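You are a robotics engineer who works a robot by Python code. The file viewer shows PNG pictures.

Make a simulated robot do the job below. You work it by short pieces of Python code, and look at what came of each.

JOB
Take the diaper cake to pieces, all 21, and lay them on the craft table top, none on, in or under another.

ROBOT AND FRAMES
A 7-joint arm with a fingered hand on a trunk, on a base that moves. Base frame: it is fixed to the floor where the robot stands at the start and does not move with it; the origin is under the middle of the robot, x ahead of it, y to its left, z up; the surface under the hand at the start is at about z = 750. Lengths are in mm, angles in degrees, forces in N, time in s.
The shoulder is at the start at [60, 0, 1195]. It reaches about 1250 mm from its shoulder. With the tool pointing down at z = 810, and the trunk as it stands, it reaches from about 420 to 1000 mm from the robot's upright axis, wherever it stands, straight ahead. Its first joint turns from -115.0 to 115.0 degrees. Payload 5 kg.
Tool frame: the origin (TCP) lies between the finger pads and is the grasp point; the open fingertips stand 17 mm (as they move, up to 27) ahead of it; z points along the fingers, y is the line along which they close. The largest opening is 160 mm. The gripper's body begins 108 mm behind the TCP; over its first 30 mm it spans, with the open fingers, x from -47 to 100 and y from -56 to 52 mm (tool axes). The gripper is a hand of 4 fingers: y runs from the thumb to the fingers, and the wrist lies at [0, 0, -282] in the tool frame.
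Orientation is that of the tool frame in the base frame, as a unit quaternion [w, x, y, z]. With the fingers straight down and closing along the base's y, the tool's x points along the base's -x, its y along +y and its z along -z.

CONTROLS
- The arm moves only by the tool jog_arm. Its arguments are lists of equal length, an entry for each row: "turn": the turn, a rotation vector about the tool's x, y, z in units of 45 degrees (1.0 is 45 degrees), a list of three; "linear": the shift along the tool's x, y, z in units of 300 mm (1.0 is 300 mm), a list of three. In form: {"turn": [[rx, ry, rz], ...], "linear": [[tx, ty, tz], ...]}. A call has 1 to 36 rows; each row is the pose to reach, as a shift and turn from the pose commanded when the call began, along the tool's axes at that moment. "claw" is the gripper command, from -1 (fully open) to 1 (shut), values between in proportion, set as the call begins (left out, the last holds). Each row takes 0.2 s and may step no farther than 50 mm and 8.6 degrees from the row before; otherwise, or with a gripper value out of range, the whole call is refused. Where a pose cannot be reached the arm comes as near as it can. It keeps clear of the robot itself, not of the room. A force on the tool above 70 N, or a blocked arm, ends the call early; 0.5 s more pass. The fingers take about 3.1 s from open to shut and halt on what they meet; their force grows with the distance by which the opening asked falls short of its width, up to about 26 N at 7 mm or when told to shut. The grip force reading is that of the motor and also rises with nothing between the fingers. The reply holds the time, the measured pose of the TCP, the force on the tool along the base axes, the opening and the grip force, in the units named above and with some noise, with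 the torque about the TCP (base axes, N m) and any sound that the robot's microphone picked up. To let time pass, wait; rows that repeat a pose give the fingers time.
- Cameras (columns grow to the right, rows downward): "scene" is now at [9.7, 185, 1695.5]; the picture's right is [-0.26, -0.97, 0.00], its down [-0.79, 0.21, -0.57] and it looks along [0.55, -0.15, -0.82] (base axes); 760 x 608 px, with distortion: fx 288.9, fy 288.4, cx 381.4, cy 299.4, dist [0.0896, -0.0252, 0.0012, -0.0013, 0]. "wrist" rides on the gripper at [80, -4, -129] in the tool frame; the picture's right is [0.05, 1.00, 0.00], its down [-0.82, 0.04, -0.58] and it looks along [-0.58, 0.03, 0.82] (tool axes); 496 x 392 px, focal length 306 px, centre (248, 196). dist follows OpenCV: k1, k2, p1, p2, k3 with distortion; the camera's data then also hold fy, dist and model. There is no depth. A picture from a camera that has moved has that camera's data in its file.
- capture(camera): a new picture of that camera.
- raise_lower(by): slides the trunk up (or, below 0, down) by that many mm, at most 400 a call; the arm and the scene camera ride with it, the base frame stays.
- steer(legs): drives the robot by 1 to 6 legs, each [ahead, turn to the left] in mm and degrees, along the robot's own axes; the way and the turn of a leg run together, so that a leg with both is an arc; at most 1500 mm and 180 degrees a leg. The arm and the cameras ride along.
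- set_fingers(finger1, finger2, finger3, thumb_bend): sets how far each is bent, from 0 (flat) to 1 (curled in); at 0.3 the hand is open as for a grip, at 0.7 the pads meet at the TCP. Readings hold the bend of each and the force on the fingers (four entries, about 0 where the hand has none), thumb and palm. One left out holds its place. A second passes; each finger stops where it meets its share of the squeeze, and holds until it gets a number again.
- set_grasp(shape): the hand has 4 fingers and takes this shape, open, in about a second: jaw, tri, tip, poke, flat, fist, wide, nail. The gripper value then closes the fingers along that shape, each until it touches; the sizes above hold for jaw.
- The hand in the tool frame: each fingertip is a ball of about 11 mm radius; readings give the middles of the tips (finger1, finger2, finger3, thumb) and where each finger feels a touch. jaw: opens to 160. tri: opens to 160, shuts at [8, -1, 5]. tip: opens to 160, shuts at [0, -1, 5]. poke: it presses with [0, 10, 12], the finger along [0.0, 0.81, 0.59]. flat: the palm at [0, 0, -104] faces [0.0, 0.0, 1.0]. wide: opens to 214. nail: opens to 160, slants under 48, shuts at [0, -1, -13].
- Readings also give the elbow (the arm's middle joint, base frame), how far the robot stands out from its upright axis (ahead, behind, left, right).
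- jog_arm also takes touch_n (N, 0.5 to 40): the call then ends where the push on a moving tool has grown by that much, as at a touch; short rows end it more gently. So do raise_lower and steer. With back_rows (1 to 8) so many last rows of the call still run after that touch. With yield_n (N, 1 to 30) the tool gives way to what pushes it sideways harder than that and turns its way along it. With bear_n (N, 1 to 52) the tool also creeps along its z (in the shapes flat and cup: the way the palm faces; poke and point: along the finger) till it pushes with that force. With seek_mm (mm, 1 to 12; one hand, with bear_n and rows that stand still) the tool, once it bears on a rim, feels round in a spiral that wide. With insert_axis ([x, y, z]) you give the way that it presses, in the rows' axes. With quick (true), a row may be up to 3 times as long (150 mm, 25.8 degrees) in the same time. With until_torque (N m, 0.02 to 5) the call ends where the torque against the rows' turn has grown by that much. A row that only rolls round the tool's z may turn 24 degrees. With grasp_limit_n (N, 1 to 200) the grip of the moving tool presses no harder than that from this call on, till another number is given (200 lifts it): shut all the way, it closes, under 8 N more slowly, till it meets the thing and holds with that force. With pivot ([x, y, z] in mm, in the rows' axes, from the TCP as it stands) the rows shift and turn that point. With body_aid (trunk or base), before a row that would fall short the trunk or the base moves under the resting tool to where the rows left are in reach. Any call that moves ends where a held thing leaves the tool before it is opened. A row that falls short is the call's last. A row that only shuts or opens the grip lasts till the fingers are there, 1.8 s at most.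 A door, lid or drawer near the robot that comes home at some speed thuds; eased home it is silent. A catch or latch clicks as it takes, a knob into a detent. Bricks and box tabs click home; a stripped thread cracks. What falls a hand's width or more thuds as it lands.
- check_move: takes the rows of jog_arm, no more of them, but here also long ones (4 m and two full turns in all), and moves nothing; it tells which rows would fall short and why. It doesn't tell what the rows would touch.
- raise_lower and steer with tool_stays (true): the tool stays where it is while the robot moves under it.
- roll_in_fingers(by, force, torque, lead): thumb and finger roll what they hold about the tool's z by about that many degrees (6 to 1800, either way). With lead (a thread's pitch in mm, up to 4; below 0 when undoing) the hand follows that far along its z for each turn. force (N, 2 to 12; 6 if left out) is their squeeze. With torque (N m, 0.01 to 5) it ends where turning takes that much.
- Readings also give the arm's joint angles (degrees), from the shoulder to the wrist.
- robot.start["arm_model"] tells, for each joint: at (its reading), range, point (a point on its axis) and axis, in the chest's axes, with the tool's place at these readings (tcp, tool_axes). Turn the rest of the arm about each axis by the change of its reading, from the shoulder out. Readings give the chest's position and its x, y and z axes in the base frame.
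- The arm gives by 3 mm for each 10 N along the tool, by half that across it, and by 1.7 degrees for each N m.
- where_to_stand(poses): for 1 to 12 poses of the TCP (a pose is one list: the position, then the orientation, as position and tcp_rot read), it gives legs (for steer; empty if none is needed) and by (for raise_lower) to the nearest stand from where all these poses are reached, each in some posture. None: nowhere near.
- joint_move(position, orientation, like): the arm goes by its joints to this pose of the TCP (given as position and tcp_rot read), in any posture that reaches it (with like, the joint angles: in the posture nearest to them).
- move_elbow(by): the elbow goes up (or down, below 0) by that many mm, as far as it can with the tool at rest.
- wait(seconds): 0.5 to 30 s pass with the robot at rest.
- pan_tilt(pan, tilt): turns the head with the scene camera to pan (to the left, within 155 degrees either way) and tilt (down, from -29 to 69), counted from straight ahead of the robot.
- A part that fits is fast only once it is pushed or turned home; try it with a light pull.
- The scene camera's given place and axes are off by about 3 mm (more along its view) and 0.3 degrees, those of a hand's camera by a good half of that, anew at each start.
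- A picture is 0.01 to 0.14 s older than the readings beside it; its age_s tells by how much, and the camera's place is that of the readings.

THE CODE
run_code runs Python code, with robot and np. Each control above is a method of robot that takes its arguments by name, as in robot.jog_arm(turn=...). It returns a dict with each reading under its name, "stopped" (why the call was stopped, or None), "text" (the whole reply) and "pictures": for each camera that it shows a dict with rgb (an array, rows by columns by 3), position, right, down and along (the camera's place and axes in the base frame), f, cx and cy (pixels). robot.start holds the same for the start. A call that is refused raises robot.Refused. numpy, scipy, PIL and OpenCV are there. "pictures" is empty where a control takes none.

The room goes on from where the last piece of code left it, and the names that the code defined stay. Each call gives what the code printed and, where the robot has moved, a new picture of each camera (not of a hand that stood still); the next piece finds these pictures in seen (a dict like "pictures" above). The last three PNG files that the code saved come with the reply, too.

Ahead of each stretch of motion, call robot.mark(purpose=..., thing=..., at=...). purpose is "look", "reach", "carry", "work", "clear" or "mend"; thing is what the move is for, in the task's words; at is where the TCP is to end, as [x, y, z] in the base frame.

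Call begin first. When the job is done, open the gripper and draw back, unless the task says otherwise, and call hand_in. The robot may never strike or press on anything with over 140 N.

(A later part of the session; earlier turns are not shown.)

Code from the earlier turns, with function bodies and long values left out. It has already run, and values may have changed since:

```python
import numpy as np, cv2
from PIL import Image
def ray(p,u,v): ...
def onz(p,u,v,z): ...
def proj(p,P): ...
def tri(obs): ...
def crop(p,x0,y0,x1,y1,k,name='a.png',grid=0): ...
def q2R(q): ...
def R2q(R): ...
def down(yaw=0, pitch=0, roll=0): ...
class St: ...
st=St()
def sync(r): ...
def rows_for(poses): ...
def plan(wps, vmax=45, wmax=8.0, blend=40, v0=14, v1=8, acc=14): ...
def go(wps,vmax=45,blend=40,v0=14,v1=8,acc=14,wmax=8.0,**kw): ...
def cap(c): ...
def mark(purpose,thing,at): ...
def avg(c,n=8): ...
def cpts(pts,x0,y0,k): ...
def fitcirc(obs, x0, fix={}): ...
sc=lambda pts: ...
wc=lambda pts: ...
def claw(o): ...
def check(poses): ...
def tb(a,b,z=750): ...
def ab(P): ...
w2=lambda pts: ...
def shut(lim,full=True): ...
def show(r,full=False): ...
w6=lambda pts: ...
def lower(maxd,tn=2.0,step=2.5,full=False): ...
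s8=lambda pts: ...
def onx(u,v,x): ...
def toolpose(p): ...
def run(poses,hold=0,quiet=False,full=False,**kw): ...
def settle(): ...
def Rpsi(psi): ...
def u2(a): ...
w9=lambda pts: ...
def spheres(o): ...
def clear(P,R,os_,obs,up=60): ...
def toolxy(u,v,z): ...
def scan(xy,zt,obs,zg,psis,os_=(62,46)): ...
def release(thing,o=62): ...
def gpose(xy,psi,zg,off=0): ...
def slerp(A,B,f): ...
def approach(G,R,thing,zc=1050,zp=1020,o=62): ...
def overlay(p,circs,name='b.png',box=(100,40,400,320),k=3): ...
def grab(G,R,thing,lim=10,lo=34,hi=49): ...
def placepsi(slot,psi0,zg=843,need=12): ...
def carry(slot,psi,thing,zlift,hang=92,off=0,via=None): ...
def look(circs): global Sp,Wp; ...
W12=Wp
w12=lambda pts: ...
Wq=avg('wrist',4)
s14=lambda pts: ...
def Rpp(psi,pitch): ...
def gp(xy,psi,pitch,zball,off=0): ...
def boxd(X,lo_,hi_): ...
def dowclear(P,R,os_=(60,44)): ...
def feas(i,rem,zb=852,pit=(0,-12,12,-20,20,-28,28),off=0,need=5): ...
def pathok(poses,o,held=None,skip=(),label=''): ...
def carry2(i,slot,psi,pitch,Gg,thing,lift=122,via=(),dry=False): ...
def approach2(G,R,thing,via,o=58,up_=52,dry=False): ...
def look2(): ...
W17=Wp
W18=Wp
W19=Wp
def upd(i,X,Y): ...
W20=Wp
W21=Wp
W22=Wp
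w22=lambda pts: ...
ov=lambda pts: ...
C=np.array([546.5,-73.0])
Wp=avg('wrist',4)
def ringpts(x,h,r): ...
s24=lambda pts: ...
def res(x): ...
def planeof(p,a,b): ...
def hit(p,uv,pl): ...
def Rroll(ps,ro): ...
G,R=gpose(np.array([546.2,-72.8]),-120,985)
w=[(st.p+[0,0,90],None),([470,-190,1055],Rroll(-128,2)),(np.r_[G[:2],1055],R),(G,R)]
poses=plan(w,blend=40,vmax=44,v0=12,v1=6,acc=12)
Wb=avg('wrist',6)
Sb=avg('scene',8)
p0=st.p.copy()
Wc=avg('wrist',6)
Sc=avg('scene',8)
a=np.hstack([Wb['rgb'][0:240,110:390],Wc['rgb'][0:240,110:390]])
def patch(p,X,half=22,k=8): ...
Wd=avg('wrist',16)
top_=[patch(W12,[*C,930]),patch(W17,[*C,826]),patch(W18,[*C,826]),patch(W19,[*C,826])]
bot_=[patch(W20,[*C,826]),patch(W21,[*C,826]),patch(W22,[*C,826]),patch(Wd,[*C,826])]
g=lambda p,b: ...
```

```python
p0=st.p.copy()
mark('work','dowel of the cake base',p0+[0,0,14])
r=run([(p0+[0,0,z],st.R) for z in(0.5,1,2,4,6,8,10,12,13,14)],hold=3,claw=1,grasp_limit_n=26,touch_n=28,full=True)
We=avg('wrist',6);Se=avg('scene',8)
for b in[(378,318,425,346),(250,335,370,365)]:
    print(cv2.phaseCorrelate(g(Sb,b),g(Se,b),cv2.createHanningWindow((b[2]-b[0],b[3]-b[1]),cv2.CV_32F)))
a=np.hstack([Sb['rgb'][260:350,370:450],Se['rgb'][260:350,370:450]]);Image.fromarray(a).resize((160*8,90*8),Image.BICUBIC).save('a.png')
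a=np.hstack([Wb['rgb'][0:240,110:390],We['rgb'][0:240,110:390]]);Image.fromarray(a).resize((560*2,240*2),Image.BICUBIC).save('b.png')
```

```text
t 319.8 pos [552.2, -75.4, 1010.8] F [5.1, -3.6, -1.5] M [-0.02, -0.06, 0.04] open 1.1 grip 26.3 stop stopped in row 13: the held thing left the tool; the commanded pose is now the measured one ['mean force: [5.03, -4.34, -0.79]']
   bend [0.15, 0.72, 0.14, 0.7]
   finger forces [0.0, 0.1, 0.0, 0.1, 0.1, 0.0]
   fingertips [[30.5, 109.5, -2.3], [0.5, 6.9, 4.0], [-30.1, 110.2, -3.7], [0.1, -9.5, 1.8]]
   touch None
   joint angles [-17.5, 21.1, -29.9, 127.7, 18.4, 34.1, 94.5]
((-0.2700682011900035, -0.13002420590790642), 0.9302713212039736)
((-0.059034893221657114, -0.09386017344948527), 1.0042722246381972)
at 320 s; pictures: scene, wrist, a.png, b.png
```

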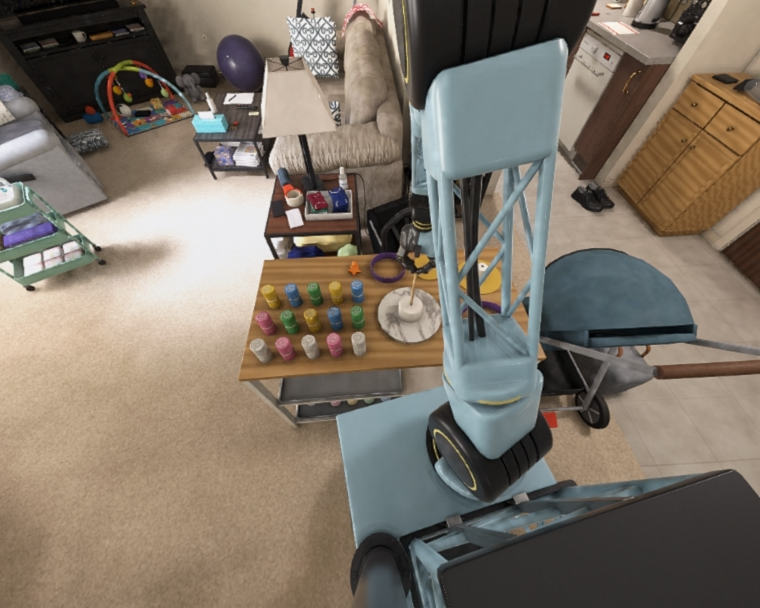

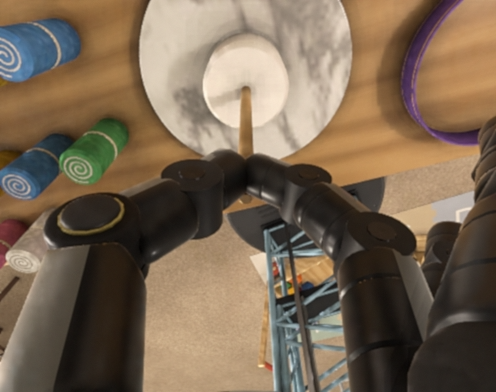

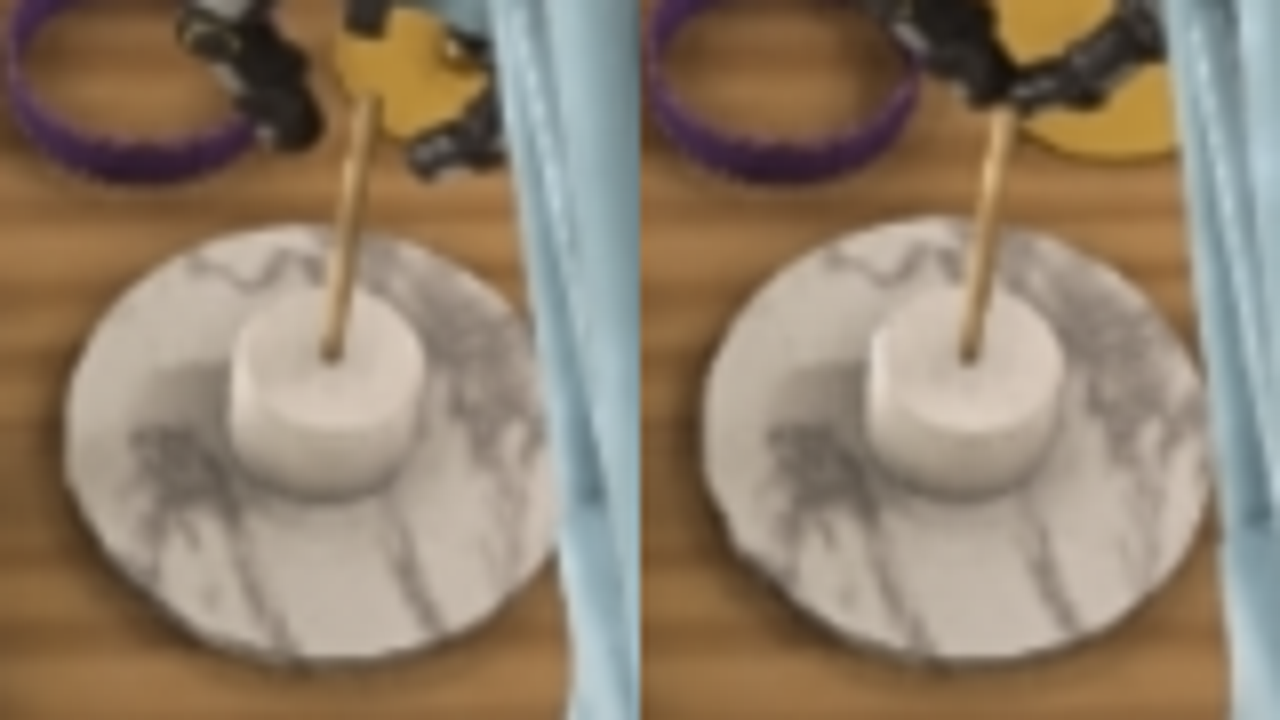

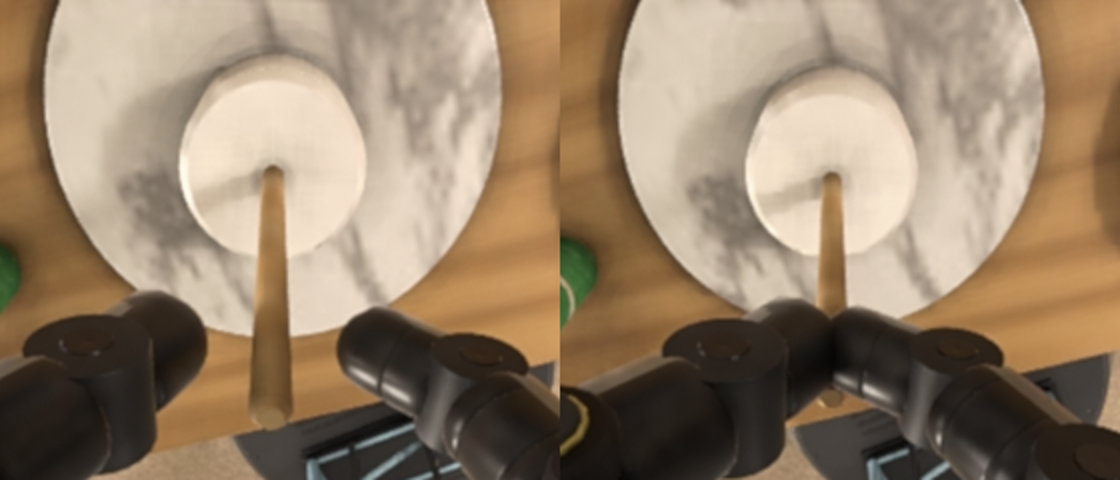

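```python
st.R=R
E=np.array([560,-470,1230.])
mark('clear','dowel of the cake base',E)
poses=plan([(st.p+[6,-5,50],None),(E,Rpsi(-120))],blend=40,vmax=44,v0=8,v1=10,acc=12)
tr,li=rows_for(poses);print(robot.check_move(turn=tr,linear=li)['text'].split('\n')[0])
r=run(poses,claw=-1,grasp_limit_n=200,full=True)
Sf=avg('scene',16);Wf=avg('wrist',6)
def ecc(a,b,box,mask=None):
    A=cv2.GaussianBlur(g(a,box),(0,0),.6);B=cv2.GaussianBlur(g(b,box),(0,0),.6)
    M=np.eye(2,3,dtype=np.float32)
    cc,M=cv2.findTransformECC(A,B,M,cv2.MOTION_TRANSLATION,(3,200,1e-6),mask,1);return round(cc,3),M[:,2].round(2).tolist()
for nm,a in(('Sb',Sb),('Sc',Sc),('Se',Se)):
    print(nm,'plate',ecc(a,Sf,(374,318,430,348)),'rolls',ecc(a,Sf,(250,335,370,365)),'ring',ecc(a,Sf,(345,258,385,285)))
crop(Sf,230,235,560,395,4,'a.png')
```

```text
every row is in reach
t 323.2 pos [553.5, -468.3, 1230.2] F [-0.3, -0.4, 0.2] M [-0.03, 0.01, -0.04] open 160.0 grip 0.0 stop None []
   bend [0.02, 0.3, 0.01, 0.3]
   finger forces [0.0, 0.0, 0.0, 0.0, 0.1, 0.0]
   fingertips [[29.3, 125.8, -14.9], [0.0, 90.9, 5.8], [-29.7, 123.5, -14.3], [-0.2, -92.9, 4.0]]
   touch None
   joint angles [15.9, 26.7, -38.7, 88.6, 17.7, 70.3, 62.8]
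Sb plate (0.982, [-0.4000000059604645, -0.10000000149011612]) rolls (0.993, [-0.10000000149011612, -0.029999999329447746]) ring (0.979, [0.019999999552965164, 0.009999999776482582])
Sc plate (0.982, [-0.4000000059604645, -0.10999999940395355]) rolls (0.993, [-0.10999999940395355, -0.07000000029802322]) ring (0.97, [-0.029999999329447746, -0.07999999821186066])
Se plate (0.994, [-0.019999999552965164, -0.05000000074505806]) rolls (0.994, [-0.05000000074505806, 0.029999999329447746]) ring (0.979, [-0.019999999552965164, 0.009999999776482582])
at 323 s; pictures: scene, wrist, a.png
```

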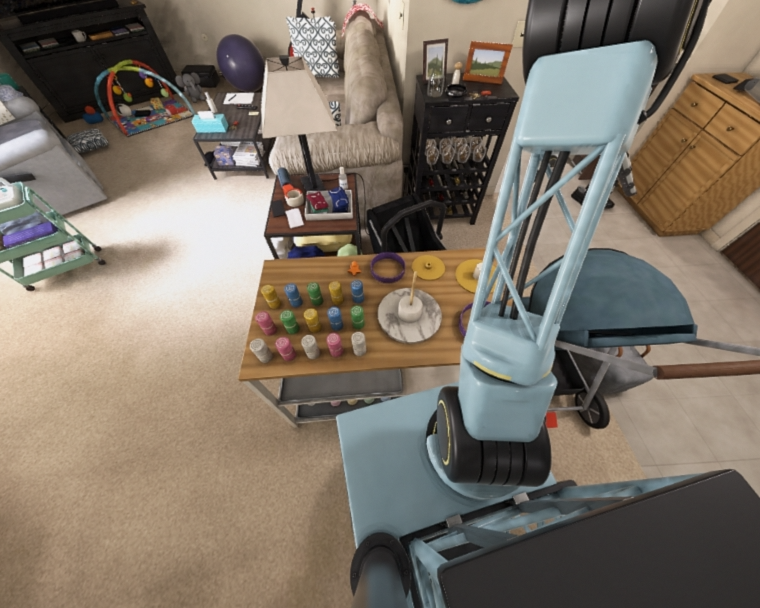

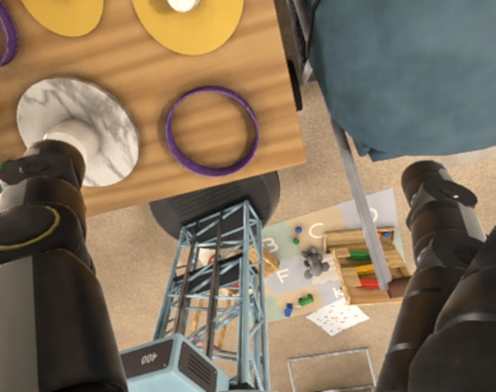

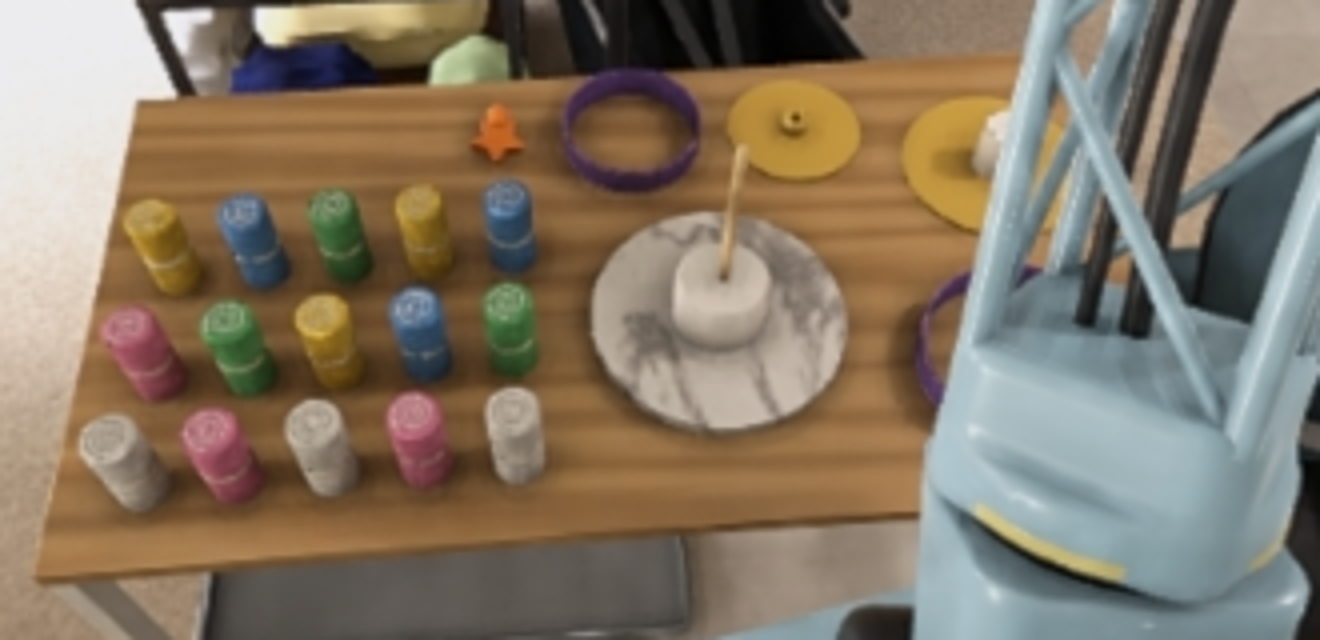

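Request:
hand_in()

```text
Handed in.
```

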